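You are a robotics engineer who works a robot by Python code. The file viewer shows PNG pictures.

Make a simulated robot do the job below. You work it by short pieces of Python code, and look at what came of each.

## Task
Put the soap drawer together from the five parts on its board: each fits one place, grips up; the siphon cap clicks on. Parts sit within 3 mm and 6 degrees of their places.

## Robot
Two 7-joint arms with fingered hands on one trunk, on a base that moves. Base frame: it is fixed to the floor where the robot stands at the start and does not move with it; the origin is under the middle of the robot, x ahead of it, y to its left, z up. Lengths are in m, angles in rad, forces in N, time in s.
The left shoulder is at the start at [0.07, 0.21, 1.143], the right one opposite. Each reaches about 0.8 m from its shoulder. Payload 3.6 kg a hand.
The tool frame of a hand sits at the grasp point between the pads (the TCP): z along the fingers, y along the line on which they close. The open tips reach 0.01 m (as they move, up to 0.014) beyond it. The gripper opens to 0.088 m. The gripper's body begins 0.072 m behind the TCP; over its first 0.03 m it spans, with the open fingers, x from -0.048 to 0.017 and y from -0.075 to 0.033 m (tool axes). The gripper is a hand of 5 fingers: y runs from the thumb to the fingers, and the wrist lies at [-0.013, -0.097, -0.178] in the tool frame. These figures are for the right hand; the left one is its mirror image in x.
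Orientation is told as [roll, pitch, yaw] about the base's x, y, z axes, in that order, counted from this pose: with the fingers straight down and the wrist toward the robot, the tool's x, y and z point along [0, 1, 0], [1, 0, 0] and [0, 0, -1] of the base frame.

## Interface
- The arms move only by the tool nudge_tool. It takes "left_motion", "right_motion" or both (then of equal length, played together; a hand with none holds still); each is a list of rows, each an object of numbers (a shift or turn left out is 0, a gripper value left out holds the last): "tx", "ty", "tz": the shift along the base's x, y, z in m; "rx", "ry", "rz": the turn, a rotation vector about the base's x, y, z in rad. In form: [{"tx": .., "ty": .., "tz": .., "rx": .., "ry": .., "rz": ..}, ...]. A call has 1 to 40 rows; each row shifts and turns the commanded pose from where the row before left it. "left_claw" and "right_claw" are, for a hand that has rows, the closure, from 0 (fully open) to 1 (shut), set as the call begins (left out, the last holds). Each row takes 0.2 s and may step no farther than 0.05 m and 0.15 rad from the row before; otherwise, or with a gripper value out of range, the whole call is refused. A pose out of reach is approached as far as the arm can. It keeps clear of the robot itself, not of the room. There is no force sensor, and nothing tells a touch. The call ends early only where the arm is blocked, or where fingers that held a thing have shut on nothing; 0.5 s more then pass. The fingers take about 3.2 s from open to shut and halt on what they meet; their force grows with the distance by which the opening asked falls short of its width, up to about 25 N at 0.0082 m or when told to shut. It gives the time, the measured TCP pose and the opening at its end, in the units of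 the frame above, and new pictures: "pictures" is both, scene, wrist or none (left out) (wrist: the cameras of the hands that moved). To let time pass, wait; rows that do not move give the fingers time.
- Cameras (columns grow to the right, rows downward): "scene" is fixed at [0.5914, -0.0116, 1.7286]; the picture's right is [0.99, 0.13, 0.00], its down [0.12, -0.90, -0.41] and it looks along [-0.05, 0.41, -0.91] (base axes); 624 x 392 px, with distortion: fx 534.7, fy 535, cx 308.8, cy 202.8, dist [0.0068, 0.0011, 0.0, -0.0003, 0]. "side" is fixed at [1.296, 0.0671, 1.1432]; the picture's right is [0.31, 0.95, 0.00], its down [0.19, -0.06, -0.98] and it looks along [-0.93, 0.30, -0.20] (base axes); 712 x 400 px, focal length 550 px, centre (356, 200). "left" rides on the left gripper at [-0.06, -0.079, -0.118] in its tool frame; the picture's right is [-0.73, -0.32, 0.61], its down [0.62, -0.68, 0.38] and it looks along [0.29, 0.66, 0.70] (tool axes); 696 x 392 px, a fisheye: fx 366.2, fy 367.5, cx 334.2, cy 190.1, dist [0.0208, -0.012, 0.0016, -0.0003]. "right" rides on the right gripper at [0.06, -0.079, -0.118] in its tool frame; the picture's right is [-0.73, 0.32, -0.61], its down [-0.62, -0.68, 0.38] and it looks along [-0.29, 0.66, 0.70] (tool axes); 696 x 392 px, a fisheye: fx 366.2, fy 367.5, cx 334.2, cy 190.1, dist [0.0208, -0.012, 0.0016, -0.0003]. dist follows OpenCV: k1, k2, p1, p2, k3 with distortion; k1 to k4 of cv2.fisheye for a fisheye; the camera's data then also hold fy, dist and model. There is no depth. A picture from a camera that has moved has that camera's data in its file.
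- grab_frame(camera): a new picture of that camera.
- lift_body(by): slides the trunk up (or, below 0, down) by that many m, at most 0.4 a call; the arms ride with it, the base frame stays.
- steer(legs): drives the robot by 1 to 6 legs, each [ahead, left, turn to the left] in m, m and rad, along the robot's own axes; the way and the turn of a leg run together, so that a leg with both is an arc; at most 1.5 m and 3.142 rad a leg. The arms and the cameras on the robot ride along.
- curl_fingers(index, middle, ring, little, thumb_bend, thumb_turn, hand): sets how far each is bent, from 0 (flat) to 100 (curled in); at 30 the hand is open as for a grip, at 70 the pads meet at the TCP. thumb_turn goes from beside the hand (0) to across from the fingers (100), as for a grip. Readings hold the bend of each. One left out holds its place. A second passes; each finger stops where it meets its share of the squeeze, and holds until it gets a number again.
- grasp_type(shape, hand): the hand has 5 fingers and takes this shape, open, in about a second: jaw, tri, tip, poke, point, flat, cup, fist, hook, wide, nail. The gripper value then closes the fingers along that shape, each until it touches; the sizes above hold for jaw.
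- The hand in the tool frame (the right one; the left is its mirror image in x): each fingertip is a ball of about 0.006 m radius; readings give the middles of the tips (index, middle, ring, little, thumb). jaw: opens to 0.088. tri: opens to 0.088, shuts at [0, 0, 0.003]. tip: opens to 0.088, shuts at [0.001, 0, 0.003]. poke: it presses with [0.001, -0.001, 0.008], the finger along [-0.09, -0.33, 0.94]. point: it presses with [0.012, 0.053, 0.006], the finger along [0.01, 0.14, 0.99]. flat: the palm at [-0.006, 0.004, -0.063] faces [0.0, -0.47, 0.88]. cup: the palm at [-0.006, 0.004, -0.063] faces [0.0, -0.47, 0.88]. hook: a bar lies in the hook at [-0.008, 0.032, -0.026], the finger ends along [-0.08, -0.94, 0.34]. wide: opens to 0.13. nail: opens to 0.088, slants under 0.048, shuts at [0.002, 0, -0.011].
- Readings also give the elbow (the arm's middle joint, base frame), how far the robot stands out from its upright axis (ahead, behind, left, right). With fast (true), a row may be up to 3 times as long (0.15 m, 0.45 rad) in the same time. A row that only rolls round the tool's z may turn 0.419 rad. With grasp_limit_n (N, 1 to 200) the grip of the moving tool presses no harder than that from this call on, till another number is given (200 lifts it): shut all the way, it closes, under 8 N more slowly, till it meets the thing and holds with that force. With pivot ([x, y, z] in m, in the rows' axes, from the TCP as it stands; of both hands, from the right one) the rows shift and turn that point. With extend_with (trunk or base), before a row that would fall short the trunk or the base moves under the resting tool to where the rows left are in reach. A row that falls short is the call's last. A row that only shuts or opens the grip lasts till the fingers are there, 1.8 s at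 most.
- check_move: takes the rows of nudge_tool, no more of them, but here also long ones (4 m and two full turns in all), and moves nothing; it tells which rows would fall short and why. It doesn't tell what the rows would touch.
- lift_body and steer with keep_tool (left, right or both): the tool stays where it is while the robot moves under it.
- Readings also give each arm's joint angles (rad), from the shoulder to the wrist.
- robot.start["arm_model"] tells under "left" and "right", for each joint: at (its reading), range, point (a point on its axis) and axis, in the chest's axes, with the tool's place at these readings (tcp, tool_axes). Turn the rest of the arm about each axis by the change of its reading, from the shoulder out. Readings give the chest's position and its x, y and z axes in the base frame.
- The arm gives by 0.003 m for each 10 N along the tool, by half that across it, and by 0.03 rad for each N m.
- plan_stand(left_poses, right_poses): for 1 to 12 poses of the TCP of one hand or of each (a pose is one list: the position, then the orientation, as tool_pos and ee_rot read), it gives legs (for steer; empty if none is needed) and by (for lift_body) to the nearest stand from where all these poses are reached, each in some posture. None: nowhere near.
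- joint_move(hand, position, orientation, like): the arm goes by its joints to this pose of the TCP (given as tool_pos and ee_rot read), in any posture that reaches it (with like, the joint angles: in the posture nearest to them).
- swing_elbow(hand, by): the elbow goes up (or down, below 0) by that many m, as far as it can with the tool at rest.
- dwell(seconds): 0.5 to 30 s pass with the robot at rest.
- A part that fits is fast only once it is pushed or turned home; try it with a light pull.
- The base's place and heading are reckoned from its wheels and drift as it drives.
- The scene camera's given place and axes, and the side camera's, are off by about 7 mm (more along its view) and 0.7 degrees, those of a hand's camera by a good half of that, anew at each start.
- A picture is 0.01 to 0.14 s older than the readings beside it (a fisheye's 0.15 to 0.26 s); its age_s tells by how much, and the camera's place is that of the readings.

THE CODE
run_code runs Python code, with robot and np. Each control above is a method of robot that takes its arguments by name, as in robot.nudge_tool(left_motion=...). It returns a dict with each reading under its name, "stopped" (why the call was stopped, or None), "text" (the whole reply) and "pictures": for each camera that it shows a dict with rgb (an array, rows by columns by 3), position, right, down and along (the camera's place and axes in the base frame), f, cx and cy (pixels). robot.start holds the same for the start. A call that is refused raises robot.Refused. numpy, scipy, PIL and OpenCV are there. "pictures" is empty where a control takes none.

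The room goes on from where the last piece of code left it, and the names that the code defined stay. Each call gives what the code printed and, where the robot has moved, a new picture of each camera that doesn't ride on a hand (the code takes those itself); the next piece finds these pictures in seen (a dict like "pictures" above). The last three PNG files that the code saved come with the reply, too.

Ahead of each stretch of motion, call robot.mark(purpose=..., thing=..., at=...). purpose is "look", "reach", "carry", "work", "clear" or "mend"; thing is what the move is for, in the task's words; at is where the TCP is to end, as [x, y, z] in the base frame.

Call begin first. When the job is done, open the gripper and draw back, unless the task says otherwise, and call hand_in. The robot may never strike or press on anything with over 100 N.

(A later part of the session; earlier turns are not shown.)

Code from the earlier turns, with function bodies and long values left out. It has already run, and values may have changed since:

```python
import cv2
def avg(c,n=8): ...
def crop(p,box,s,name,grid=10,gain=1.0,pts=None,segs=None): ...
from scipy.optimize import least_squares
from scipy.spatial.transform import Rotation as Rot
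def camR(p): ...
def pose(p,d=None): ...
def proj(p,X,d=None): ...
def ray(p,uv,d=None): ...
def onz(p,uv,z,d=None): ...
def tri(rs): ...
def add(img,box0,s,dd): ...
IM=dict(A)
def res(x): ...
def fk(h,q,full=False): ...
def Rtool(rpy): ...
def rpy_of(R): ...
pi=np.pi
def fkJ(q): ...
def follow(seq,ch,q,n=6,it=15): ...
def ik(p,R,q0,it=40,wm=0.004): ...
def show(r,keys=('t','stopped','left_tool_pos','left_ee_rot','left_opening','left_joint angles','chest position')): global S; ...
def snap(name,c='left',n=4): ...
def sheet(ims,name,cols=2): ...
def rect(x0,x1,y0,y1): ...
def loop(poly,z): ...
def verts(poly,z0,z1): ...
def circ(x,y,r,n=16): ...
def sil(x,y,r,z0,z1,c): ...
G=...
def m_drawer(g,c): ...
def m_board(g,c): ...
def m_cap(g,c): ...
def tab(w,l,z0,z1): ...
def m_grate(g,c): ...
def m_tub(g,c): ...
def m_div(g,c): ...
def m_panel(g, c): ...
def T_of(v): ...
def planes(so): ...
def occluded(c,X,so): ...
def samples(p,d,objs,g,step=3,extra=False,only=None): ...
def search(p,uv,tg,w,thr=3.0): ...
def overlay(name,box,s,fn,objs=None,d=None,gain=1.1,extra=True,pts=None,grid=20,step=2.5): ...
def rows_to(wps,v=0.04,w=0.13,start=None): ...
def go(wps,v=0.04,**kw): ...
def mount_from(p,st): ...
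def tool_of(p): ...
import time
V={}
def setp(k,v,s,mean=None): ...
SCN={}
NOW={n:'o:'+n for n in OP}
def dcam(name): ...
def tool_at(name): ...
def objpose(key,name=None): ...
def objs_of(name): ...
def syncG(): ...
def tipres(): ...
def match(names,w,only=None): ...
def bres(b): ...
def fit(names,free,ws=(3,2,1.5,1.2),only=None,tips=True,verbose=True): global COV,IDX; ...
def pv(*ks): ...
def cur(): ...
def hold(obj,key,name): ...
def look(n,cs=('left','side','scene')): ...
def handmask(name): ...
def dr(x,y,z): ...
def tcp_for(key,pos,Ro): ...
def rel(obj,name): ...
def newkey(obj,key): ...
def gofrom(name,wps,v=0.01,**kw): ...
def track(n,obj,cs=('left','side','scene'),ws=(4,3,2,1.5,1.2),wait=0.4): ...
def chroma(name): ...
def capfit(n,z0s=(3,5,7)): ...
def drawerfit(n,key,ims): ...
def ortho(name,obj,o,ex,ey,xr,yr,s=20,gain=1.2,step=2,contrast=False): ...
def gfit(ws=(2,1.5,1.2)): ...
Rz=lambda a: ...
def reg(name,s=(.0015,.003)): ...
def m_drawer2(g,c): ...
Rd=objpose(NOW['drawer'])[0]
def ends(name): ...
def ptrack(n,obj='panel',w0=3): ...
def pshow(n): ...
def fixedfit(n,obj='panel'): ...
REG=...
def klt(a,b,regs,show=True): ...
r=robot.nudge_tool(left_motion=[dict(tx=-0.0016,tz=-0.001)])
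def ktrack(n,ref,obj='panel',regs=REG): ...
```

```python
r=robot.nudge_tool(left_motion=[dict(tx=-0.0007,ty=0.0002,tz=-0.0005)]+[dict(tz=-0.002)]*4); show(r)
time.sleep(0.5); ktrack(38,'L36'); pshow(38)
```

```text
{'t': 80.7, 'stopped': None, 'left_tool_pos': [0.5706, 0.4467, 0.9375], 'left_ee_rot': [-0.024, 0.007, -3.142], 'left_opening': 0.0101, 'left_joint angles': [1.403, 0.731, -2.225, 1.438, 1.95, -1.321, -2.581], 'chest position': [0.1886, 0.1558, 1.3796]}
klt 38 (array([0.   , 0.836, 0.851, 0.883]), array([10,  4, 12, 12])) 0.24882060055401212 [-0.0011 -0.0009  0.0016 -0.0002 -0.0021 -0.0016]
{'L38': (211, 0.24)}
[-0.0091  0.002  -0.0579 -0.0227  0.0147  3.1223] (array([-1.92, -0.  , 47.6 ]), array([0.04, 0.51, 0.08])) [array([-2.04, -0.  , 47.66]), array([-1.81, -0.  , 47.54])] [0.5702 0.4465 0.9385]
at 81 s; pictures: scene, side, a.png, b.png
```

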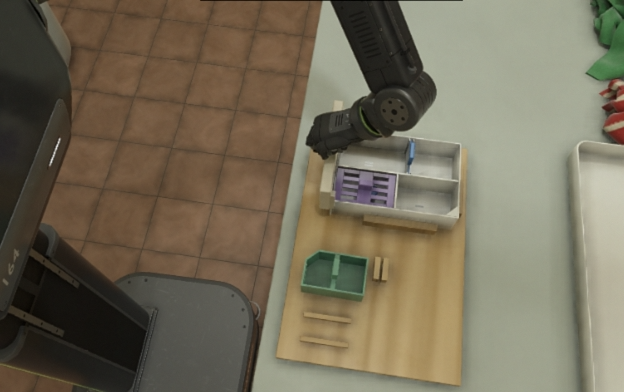

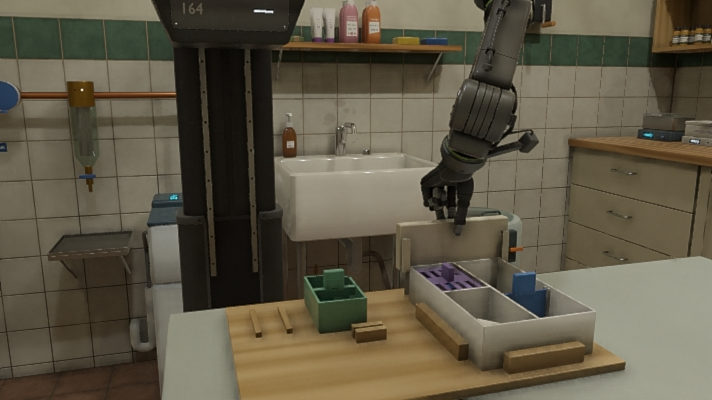

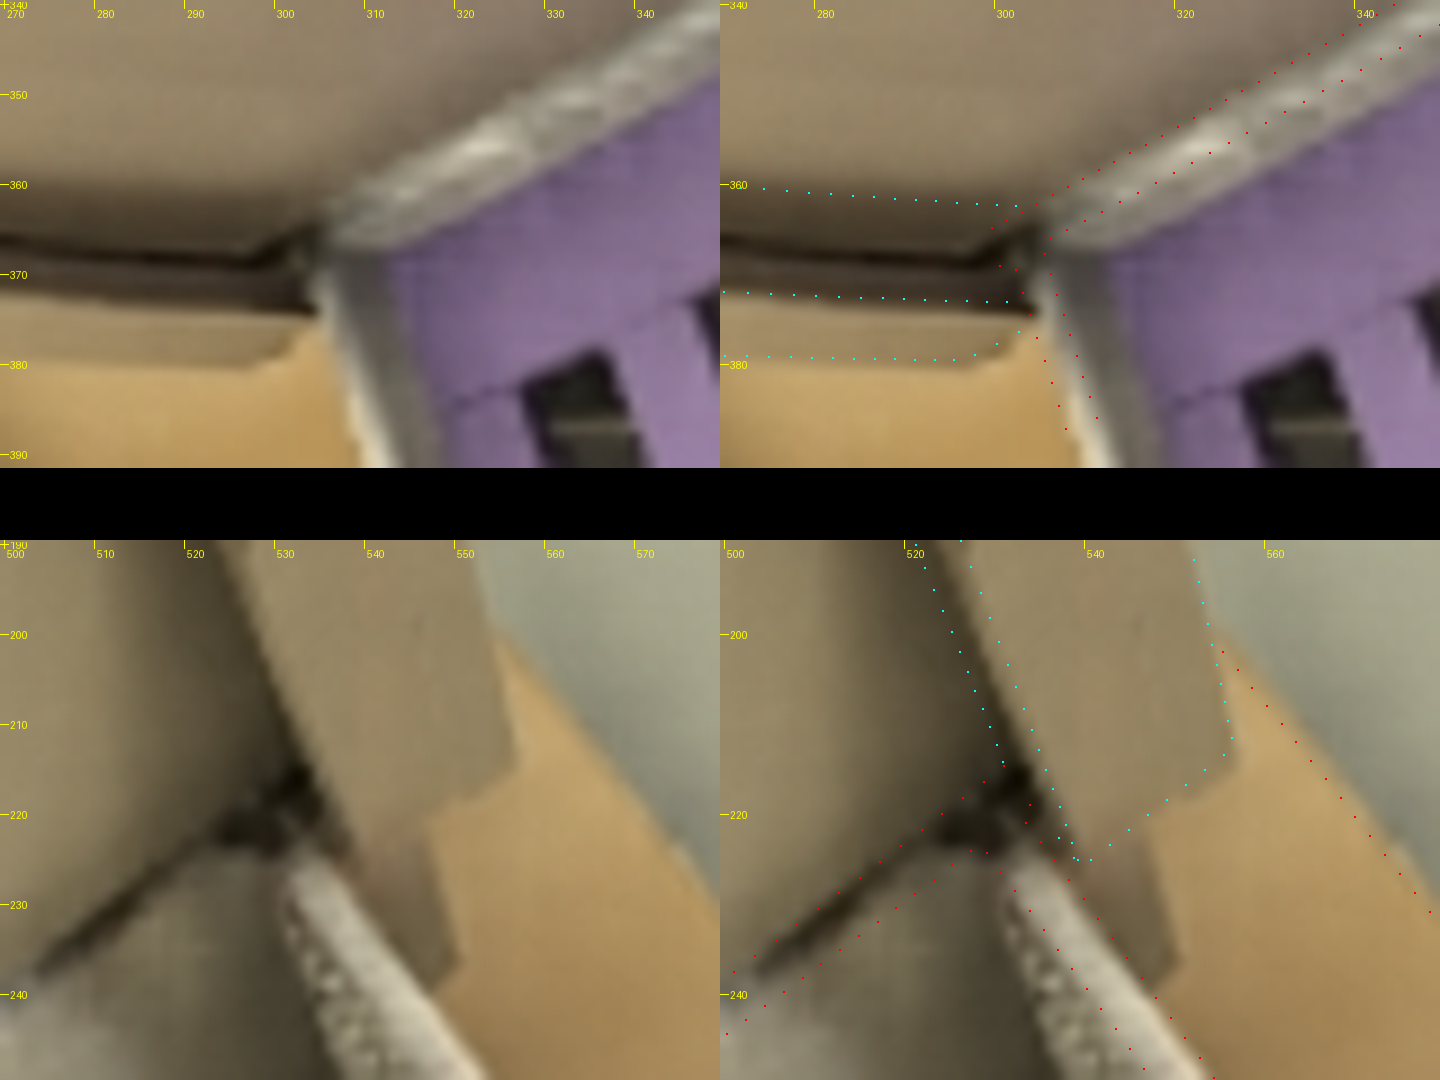

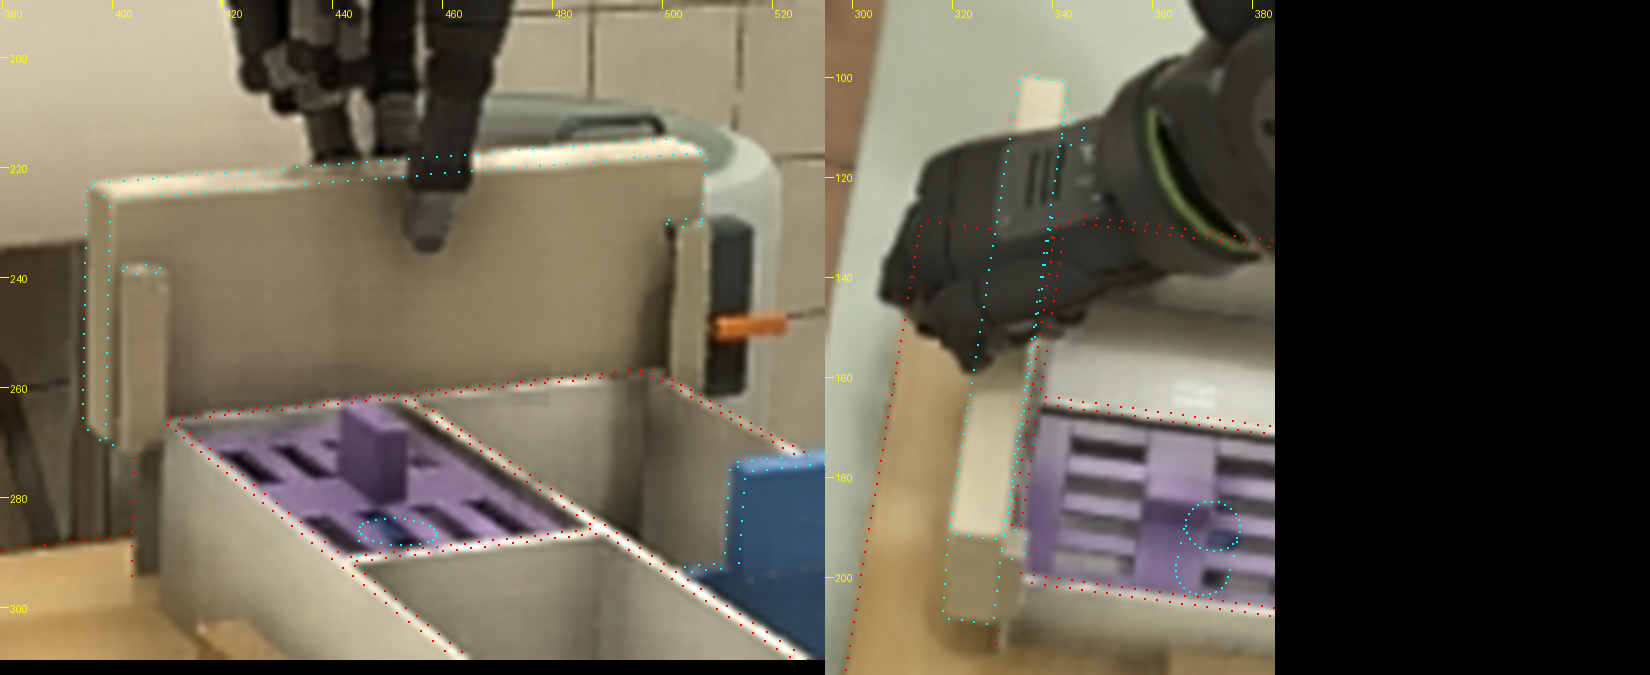

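```python
r=robot.nudge_tool(left_motion=[dict(tx=0.0008,tz=-0.005)]+[dict(tz=-0.007)]*4+[dict(tz=-0.0032)]*2); show(r)
time.sleep(0.5)
REG2=[([(345,375),(424,326),(448,388),(350,388)],50.2),([(490,350),(560,300),(600,385),(510,388)],3.0),([(330,5),(640,5),(545,100),(500,70),(400,140)],-832.9)]
ktrack(39,'L38',regs=REG2); fixedfit(39)
overlay('L39',(150,60,696,392),2.5,'a.png',gain=1.2,extra=False)
sheet([overlay('side39',(380,210,530,330),5.5,None,gain=1.4,extra=False),overlay('scene39',(295,95,385,230),5,None,gain=1.2,extra=False)],'b.png')
```

```text
{'t': 82.4, 'stopped': None, 'left_tool_pos': [0.5705, 0.4457, 0.8995], 'left_ee_rot': [-0.024, 0.007, -3.142], 'left_opening': 0.0107, 'left_joint angles': [1.318, 0.663, -2.238, 1.309, 1.97, -1.271, -2.641], 'chest position': [0.1886, 0.1539, 1.3769]}
klt 15 (array([0.   , 0.836, 0.883]), array([7, 3, 5])) 0.1869261363989523 [-0.0007  0.0001  0.0018 -0.0007 -0.0045 -0.0024]
{'L39': (219, 0.23)}
[-0.0086  0.002  -0.0579 -0.019   0.0228  3.1222] (array([-1.73, -0.38,  9.09]), array([0.23, 0.92, 0.15])) [array([-1.93, -0.38,  9.41]), array([-1.53, -0.38,  8.77])] [0.5707 0.4462 0.9001]
fixed cams 39 [-1.52  0.33  9.18] [-0.18  0.79  0.14]
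fixed cams 39 [-1.53  0.33  9.18] [-0.18  0.79  0.14]
at 82 s; pictures: scene, side, a.png, b.png
```

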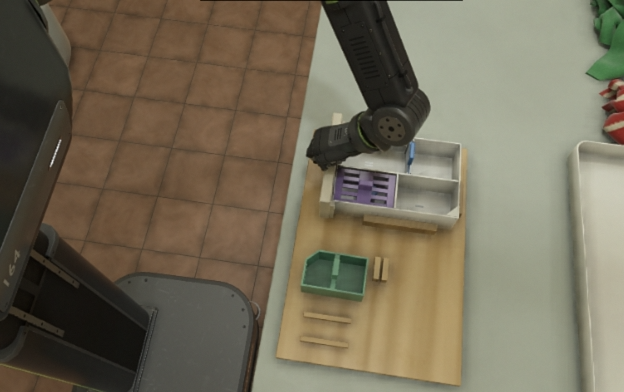

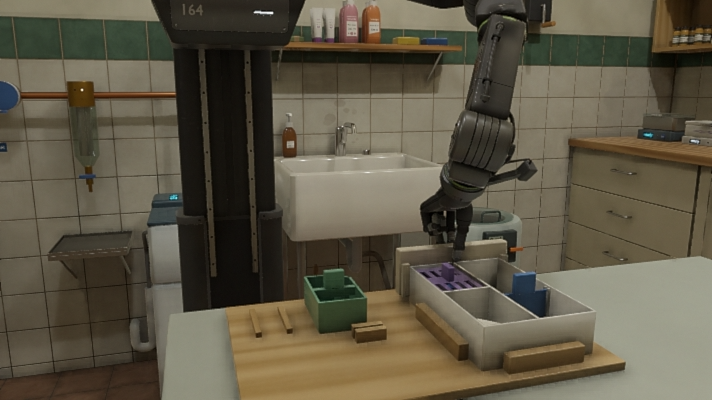

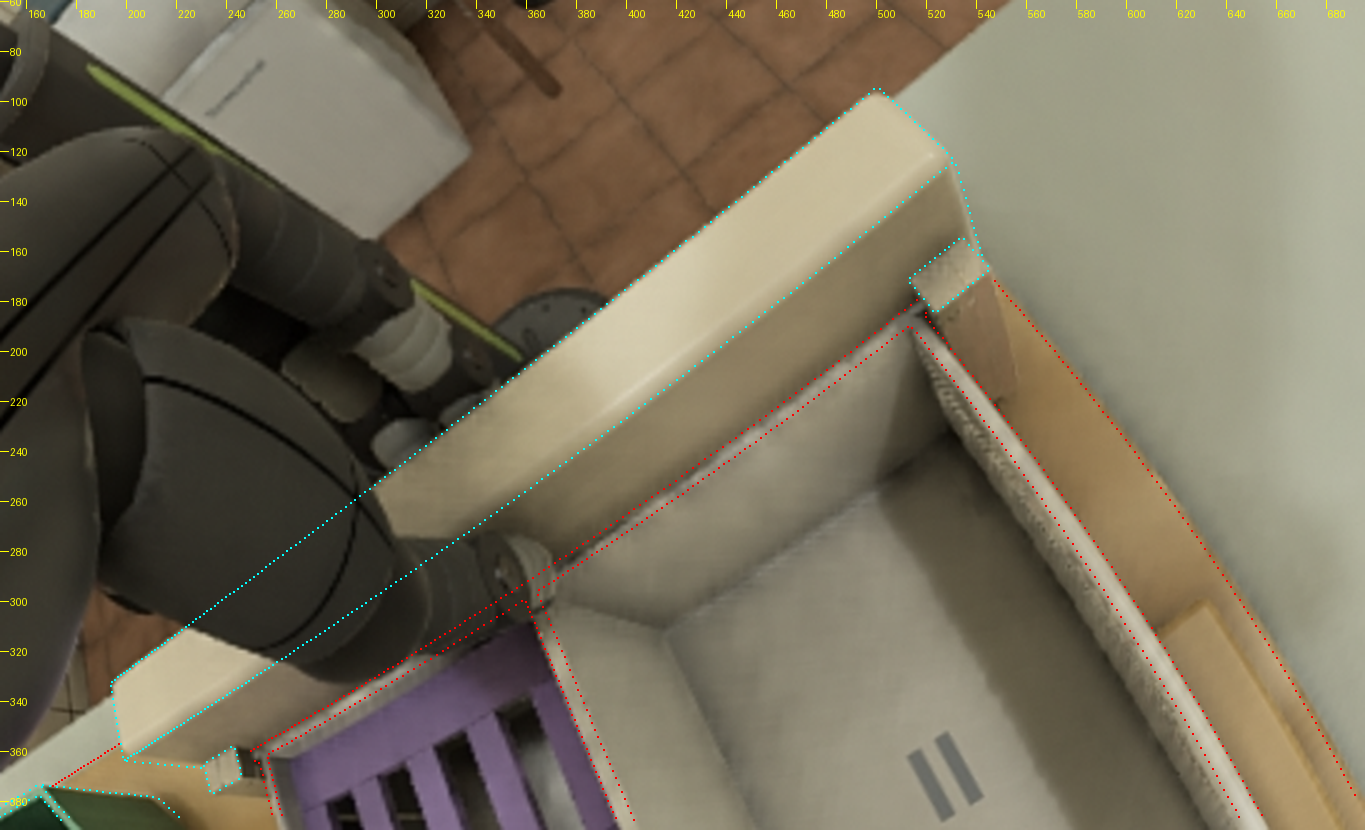

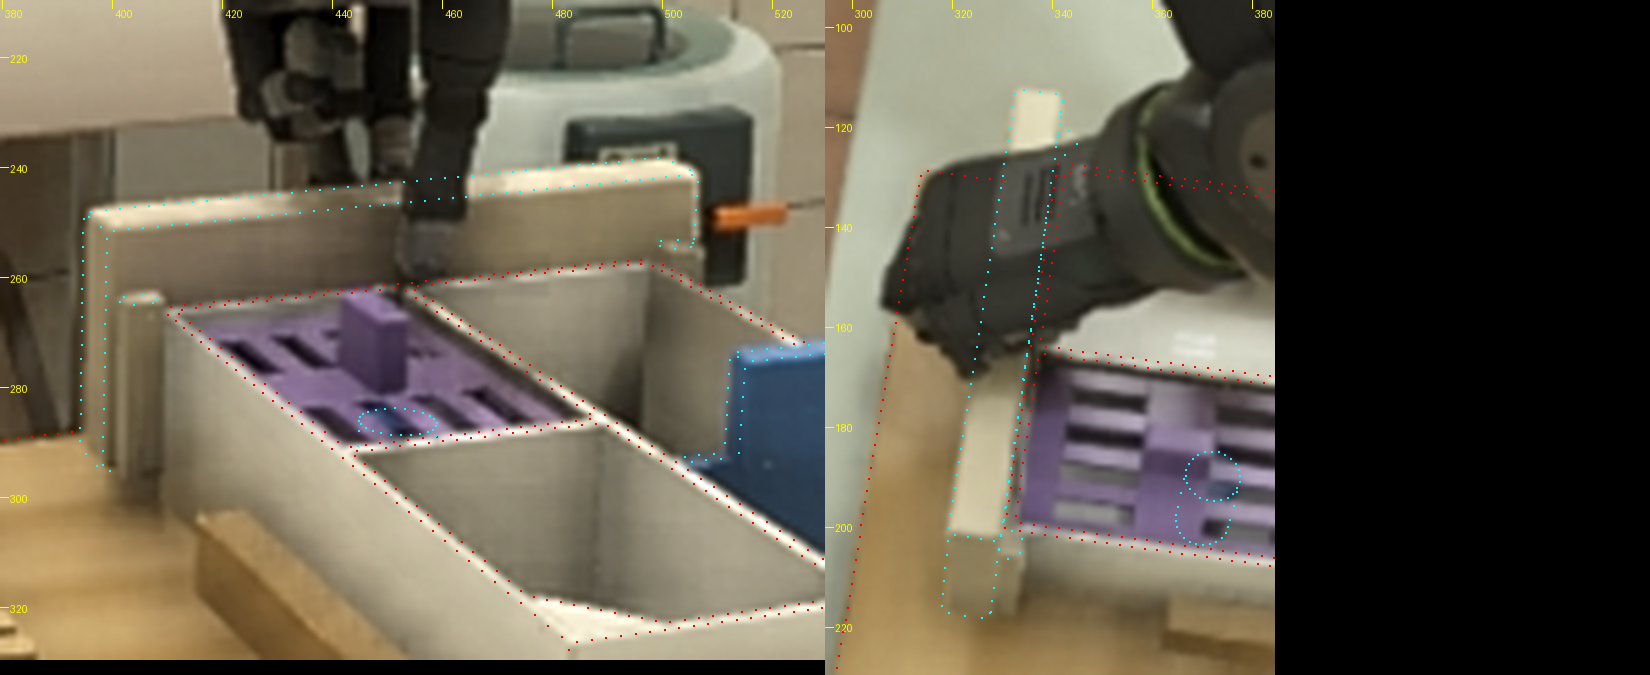

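```python
tb=V['o:tub']; yawt=tb[2]-pi; tg=np.array([tb[0],tb[1],0.8915]); print(tb)
p0,_=cur()
wps=[(p0+[0,0,0.03],None,0.015),([0.578,0.42,0.937],None,0.03),([0.597,0.275,0.932],[0,0,yawt],0.037),(tg+[0,0,0.028],None,0.015)]
print(robot.check_move(left_motion=rows_to(wps+[(tg,None),(tg+[0,0,0.03],None),([0.61,0.26,0.975],[0,0,-2.9]),([0.68,0.32,0.985],[0,0,-1.5]),([0.745,0.404,0.98],[0,0,0])],v=0.05,w=0.3))['text'])
robot.mark(purpose='clear',thing='front panel',at=(p0+[0,0,0.03]).tolist())
r=robot.nudge_tool(left_motion=[dict(tx=0.0004),dict(tx=0.0004,tz=0.001),dict(tz=0.001)],left_claw=0.66); show(r)
setp('w:panelS',np.r_[dr(-1.2,0,9.1),0,0,V[NOW['drawer']][2]],np.array([.002,.002,.003,.04,.04,.03])); NOW['panel']='w:panelS'
robot.mark(purpose='reach',thing='green tub',at=tg.tolist())
go(wps)
time.sleep(0.5); nm=look(40)
fit(nm,lambda k:k in('i:L40','w:panelS'),ws=(5,4,3,2,1.5),tips=False); pv('i:L40'); print(tool_at('L40')[1],rpy_of(tool_at('L40')[0]),rel('panel','L40'))
overlay('L40',(200,0,696,392),2.8,'a.png',gain=1.2,extra=False)
```

```text
[ 0.6012  0.2495 -0.0383]
every row is in reach
left fingertips at the last pose, as now bent (base frame): [[0.754, 0.396, 0.973], [0.755, 0.411, 0.974], [0.74, 0.424, 1.032], [0.739, 0.434, 1.036], [0.729, 0.404, 0.974]]
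{'t': 84.1, 'stopped': None, 'left_tool_pos': [0.5711, 0.4457, 0.9007], 'left_ee_rot': [-0.025, 0.01, -3.141], 'left_opening': 0.0309, 'left_joint angles': [1.319, 0.663, -2.238, 1.314, 1.969, -1.271, -2.637], 'chest position': [0.1889, 0.1541, 1.3768]}
{'t': 87.2, 'stopped': None, 'left_tool_pos': [0.6012, 0.2477, 0.9196], 'left_ee_rot': [-0.002, 0.0, 3.102], 'left_opening': 0.0309, 'left_joint angles': [1.279, 0.225, -2.101, 1.127, 2.065, -1.36, -2.419], 'chest position': [0.189, 0.1534, 1.3785]}
{'L40': (828, 0.26), 'side40': (879, 0.25), 'scene40': (506, 0.2)}
i:L40 [ 0.0002  0.0015  0.0005 -0.0008 -0.0008  0.0007] +- [0.0002 0.0002 0.0001 0.0011 0.001  0.0006]
[0.6017 0.2475 0.9195] [-0.0002  0.0005  3.102 ] (array([-1.36,  0.27,  9.51]), array([-0.07,  0.9 ,  0.01]))
at 87 s; pictures: scene, side, a.png
```

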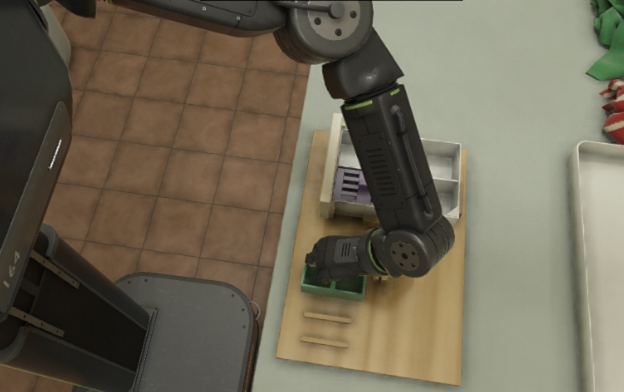

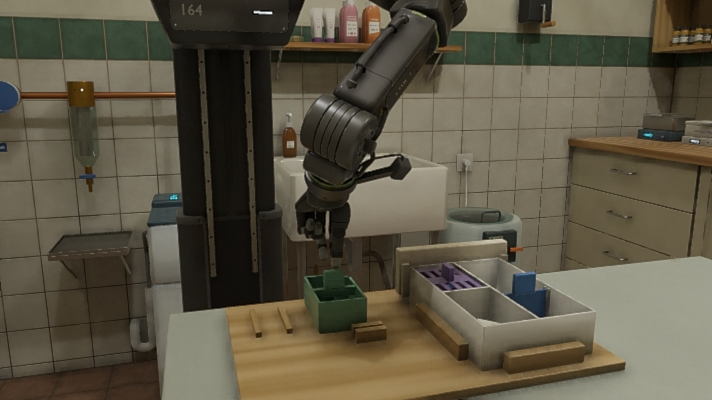

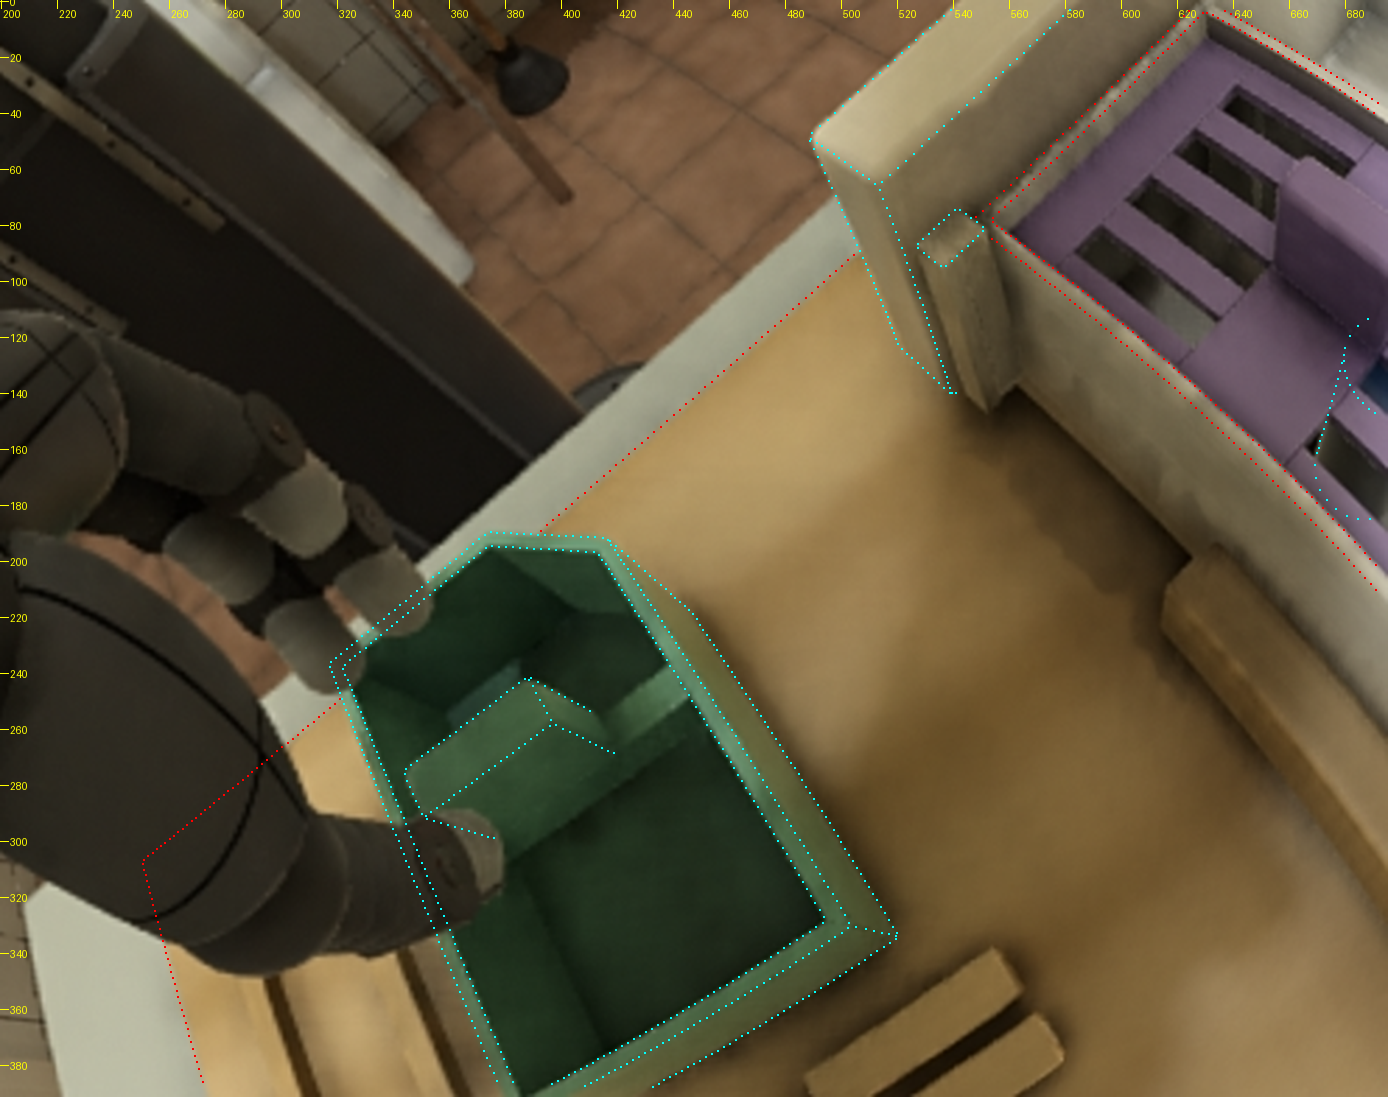

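```python
NOW.pop('cap')
gofrom('L40',[(tg+[0,-0.0003,0.0003],[0,0,yawt],0.01)])
r=robot.nudge_tool(left_motion=[{}],left_claw=1.0,grasp_limit_n=12); show(r); print(r['left_fingertips'])
nm=look(41); fit(['L41'],lambda k:k=='i:L41',ws=(5,4,3,2,1.5),tips=False,only=['board','panel','drawer']); hold('tub','h:tub41','L41'); print(V['h:tub41'])
track(42,'tub',wait=0,ws=(8,6,4,3,2,1.5,1.2))
overlay('L42',(200,0,696,392),2.5,'a.png',gain=1.4,extra=False)
```

```text
{'t': 88.2, 'stopped': None, 'left_tool_pos': [0.5983, 0.2505, 0.8913], 'left_ee_rot': [-0.002, 0.0, 3.102], 'left_opening': 0.0309, 'left_joint angles': [1.223, 0.188, -2.129, 1.028, 2.073, -1.337, -2.477], 'chest position': [0.1889, 0.1536, 1.378]}
{'t': 90.5, 'stopped': None, 'left_tool_pos': [0.5984, 0.2504, 0.8913], 'left_ee_rot': [-0.002, 0.0, 3.102], 'left_opening': 0.0045, 'left_joint angles': [1.223, 0.188, -2.128, 1.028, 2.073, -1.337, -2.477], 'chest position': [0.1889, 0.1535, 1.378]}
[[-0.0071, 0.0075, 0.0035], [0.008, 0.0062, 0.0027], [0.0194, -0.0051, -0.0521], [0.0304, -0.0073, -0.0565], [0.0001, -0.0109, 0.0019]]
{'L41': (323, 0.24)}
[-0.0012  0.0012 -0.0599  0.0009 -0.0022 -3.1404]
{'L42': (651, 0.21), 'side42': (829, 0.25), 'scene42': (497, 0.22)}
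h:tub42 [-0.0018  0.0015 -0.0595 -0.0049  0.0023 -3.0945] +- [0.0001 0.0001 0.0001 0.0023 0.002  0.0015]
i:L42 [-0.0015  0.0011  0.0002 -0.0001 -0.0027 -0.0029] +- [0.0003 0.0003 0.0002 0.0013 0.0014 0.001 ]
tcp [0.6003 0.2507 0.8928] rel (array([  24.15, -196.37,    0.41]), array([-0.28,  0.25,  1.59]))
at 90 s; pictures: scene, side, a.png
```

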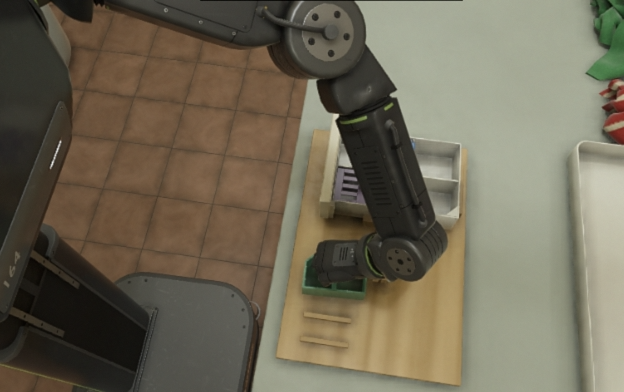

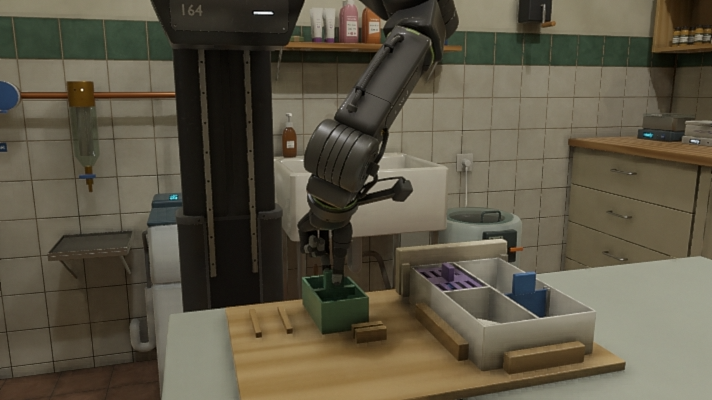

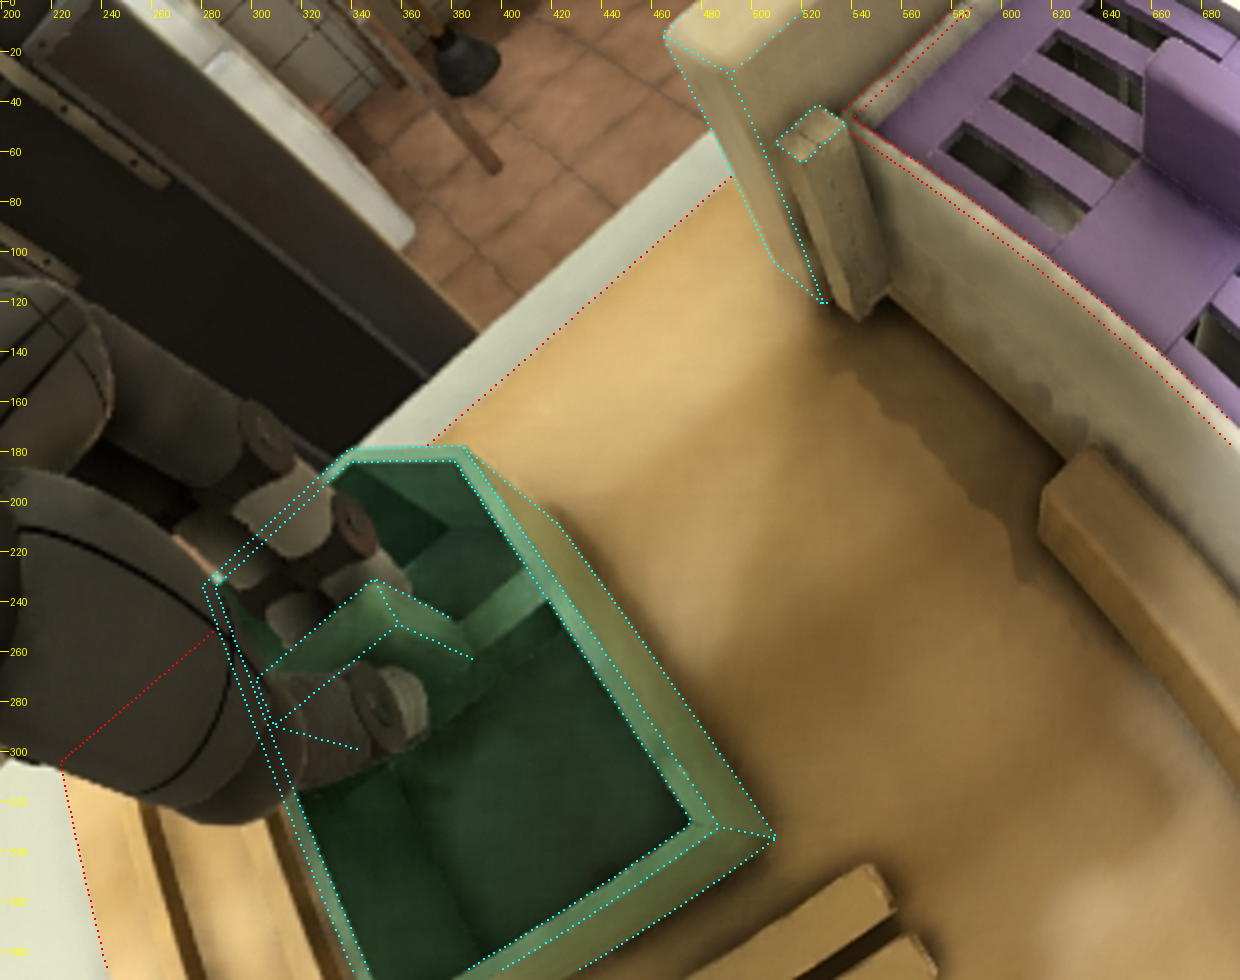

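```python
tx_=(G['dxc']+G['dt']/2+G['dL']-G['dt'])/2; gy=(-G['dW']/2+G['dt']+G['dym']-G['dt']/2)/2
p1,R1=tcp_for('h:tub42',dr(tx_,gy,68),Rd@Rz(pi)); print(tx_,gy,p1,rpy_of(R1))
p0=tool_at('L42')[1]
wps=[(p0+[0,0,0.016],None,0.008),(p0+[0.006,0.002,0.045],[0,0,-2.95],0.02),([0.655,0.285,0.976],[0,0,-1.8],0.03),(p1+[-0.01,-0.016,0.02],Rz(-0.12)@R1,0.03),(p1+[0,0,0.014],R1,0.02),(p1,R1,0.008)]
rows=rows_to(wps); print(len(rows),robot.check_move(left_motion=rows)['text'])
robot.mark(purpose='carry',thing='green tub',at=(p1-[0,0,0.065]).tolist())
gofrom('L42',wps); print(S['left_fingertips'])
```

```text
164.59022783078424 -38.48807576467897 [0.7472 0.403  0.9605] [-0.0037  0.0021 -0.066 ]
30 every row is in reach
left fingertips at the last pose, as now bent (base frame): [[0.752, 0.393, 0.956], [0.752, 0.408, 0.956], [0.741, 0.42, 1.011], [0.741, 0.43, 1.015], [0.735, 0.401, 0.957]]
{'t': 97.5, 'stopped': None, 'left_tool_pos': [0.7466, 0.402, 0.9593], 'left_ee_rot': [0.0, 0.008, -0.066], 'left_opening': 0.0054, 'left_joint angles': [1.203, 0.871, -1.829, 1.574, 0.586, -0.67, 1.229], 'chest position': [0.1893, 0.1545, 1.3764]}
[[-0.0066, 0.0068, 0.0031], [0.0093, 0.0046, 0.0036], [0.0207, -0.0031, -0.0545], [0.0313, -0.0041, -0.0589], [0.0012, -0.0122, 0.0021]]
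at 98 s; pictures: scene, side
```

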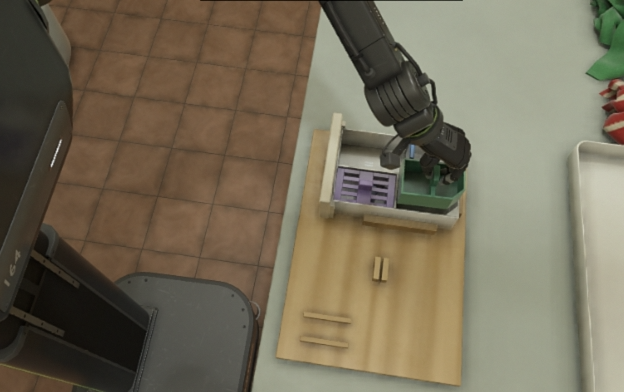

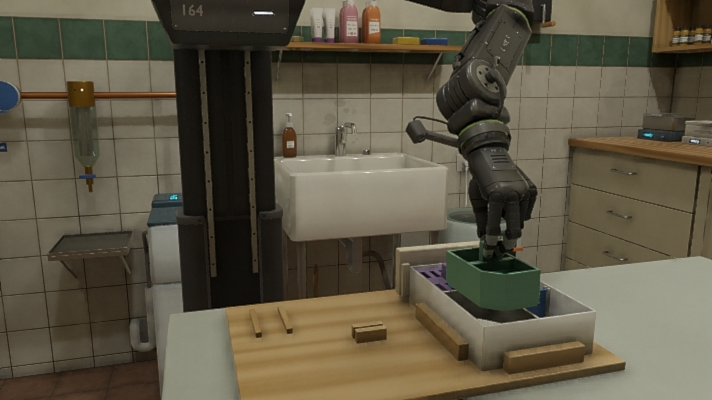

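```python
setp('o:drawer4',V['o:drawer3'],np.array([.002,.002,.01])); NOW['drawer']='o:drawer4'; NOW['grate']='w:grateS'
nm=track(43,'tub',wait=0,ws=(10,8,6,4,3,2,1.5,1.2))
fit(nm,lambda k:k in('i:L43','h:tub43','o:drawer4','w:grateS','w:divS'),ws=(2,1.5,1.2),tips=False); pv('o:drawer3','o:drawer4','h:tub43'); print(rel('tub','L43'),rel('grate','L43')); fixedfit(43,'tub')
overlay('L43',(200,60,696,392),2.8,'a.png',gain=1.3,extra=False)
sheet([overlay('side43',(420,200,560,340),5,None,gain=1.5,extra=False),overlay('scene43',(385,140,485,230),7,None,gain=1.3,extra=False)],'b.png')
```

```text
{'L43': (722, 0.26), 'side43': (673, 0.25), 'scene43': (733, 0.28)}
h:tub43 [-0.0021  0.0043 -0.0593 -0.0266  0.0119 -3.0741] +- [0.0001 0.0001 0.0001 0.0021 0.0019 0.0014]
i:L43 [-0.0017  0.0013 -0.0011 -0.0003  0.0036  0.0004] +- [0.0002 0.0003 0.0002 0.0014 0.0011 0.0008]
tcp [0.7463 0.4036 0.9596] rel (array([163.11, -34.9 ,  67.31]), array([  -1.36,    0.19, -178.99]))
{'L43': (707, 0.23), 'side43': (680, 0.25), 'scene43': (752, 0.26)}
o:drawer3 [ 0.5815  0.446  -0.0188] +- 
o:drawer4 [ 0.5814  0.4458 -0.0191] +- [0.0001 0.0002 0.0012]
h:tub43 [-0.0021  0.0043 -0.0592 -0.0265  0.0123 -3.0738] +- [0.0001 0.0001 0.0001 0.002  0.0019 0.0014]
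(array([163.27, -34.83,  67.34]), array([  -1.35,    0.17, -178.89])) (array([ 55.74, -38.82,  47.57]), array([ -2.87,  -0.55, -89.83]))
fixed cams 43 [163.6  -34.99  67.44] [  -1.29    0.28 -178.65]
fixed cams 43 [163.7  -35.    67.47] [  -1.27    0.43 -178.69]
at 98 s; pictures: a.png, b.png
```

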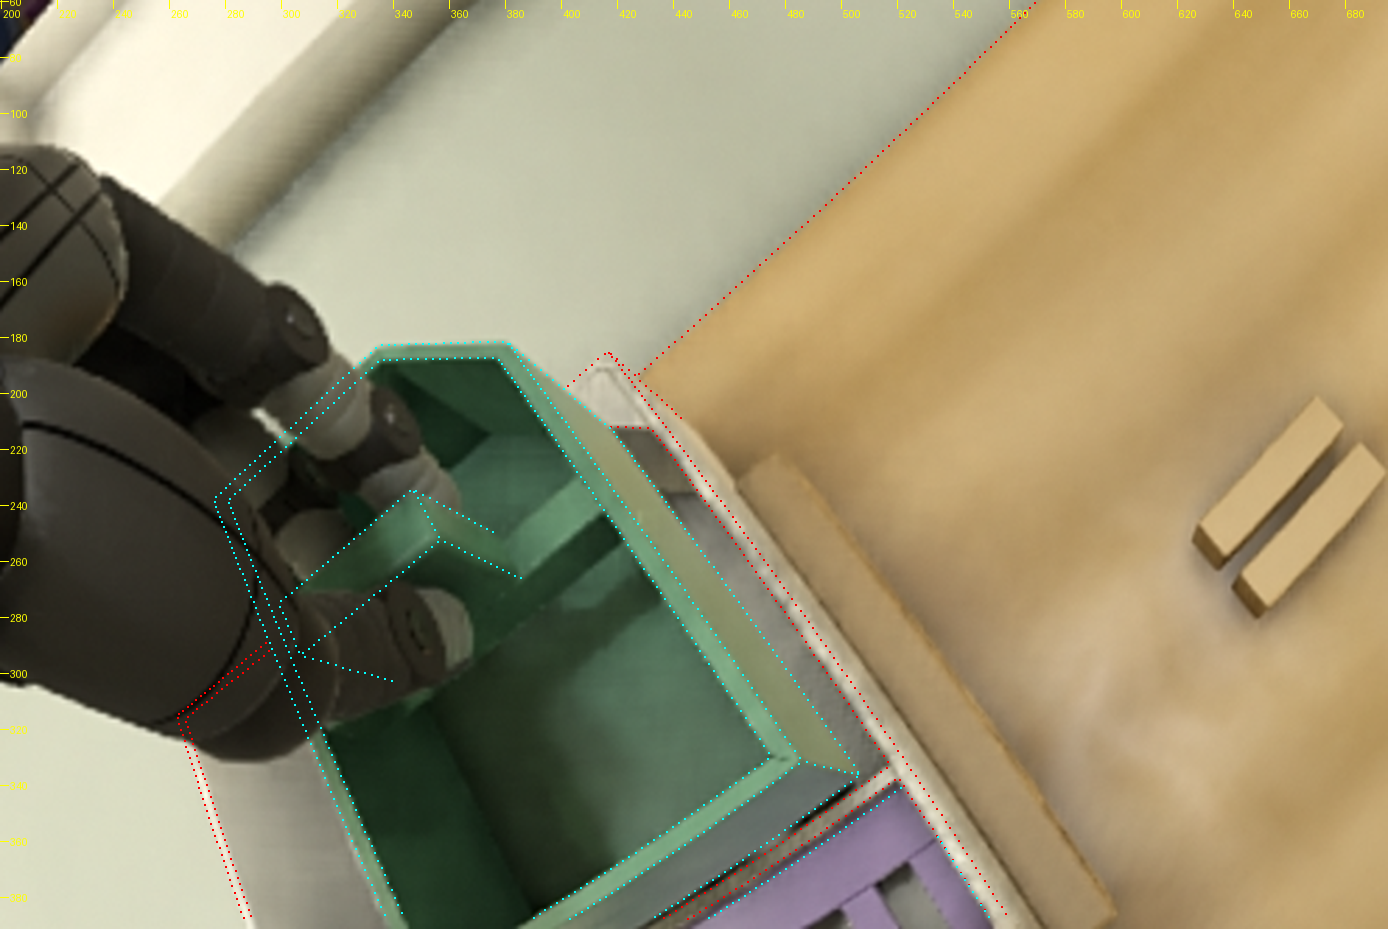

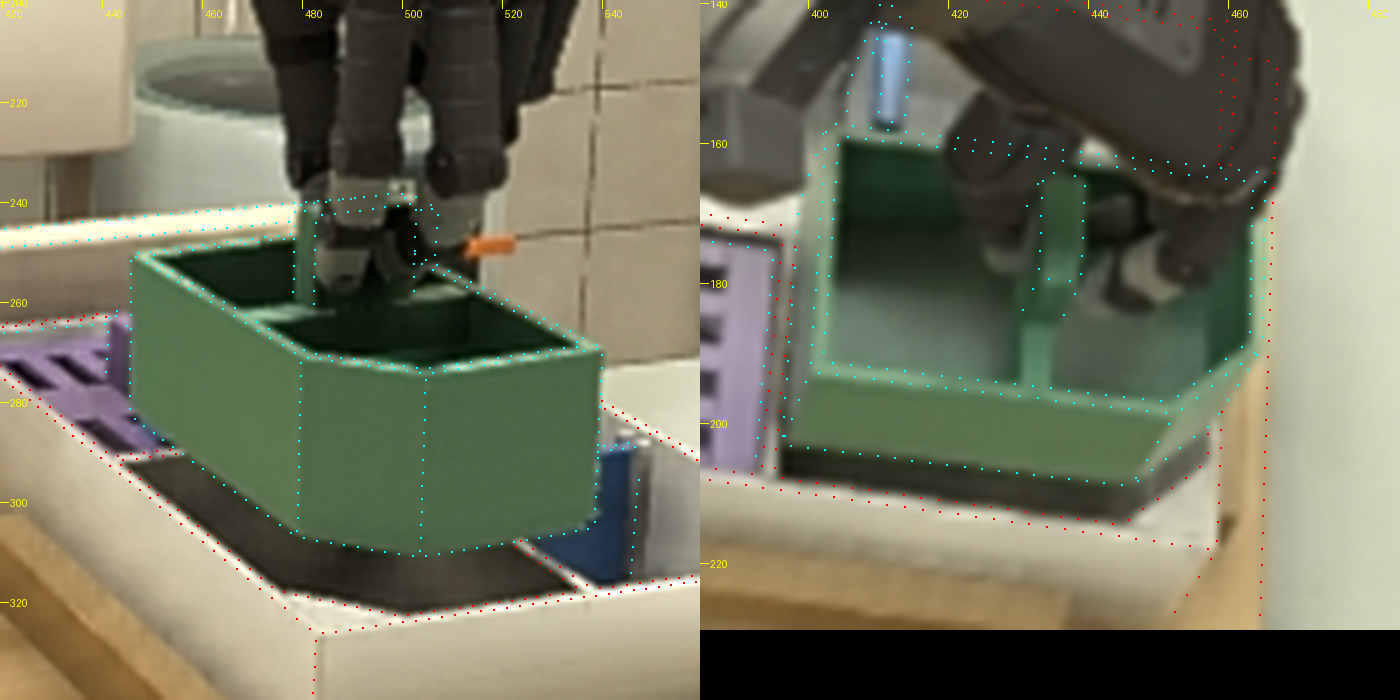

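```python
Rd=objpose(NOW['drawer'])[0]
p1,R1=tcp_for('h:tub43',dr(tx_-0.2,gy,64),Rd@Rz(pi))
gofrom('L43',[(p1,R1,0.004),(p1-[0,0,0.006],R1,0.003)])
time.sleep(0.5); NOW.pop('grate')
nm=track(44,'tub',wait=0.2,ws=(4,3,2,1.5,1.2)); fixedfit(44,'tub')
overlay('L44',(260,150,580,392),4,'a.png',gain=1.3,extra=False)
sheet([overlay('side44',(420,200,560,340),5,None,gain=1.5,extra=False),overlay('scene44',(385,140,485,230),7,None,gain=1.3,extra=False)],'b.png')
```

```text
{'t': 99.1, 'stopped': None, 'left_tool_pos': [0.7471, 0.4004, 0.9498], 'left_ee_rot': [-0.028, 0.012, -0.081], 'left_opening': 0.0036, 'left_joint angles': [1.187, 0.86, -1.831, 1.534, 0.613, -0.613, 1.204], 'chest position': [0.1892, 0.1546, 1.3764]}
{'L44': (470, 0.28), 'side44': (681, 0.26), 'scene44': (683, 0.26)}
h:tub44 [-0.0022  0.0017 -0.0597  0.0123  0.0068 -3.1473] +- [0.0001 0.0001 0.0001 0.0024 0.002  0.0026]
i:L44 [-0.0008 -0.0001 -0.0009 -0.0005  0.0022  0.0005] +- [0.0002 0.0003 0.0002 0.0016 0.0011 0.0009]
tcp [0.7469 0.4015 0.9504] rel (array([163.33, -40.86,  57.72]), array([  2.43,  -0.39, 175.84]))
fixed cams 44 [163.86 -41.56  57.59] [  3.08   0.21 174.9 ]
fixed cams 44 [163.9  -41.6   57.61] [  3.11   0.3  174.9 ]
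at 99 s; pictures: scene, side, a.png, b.png
```

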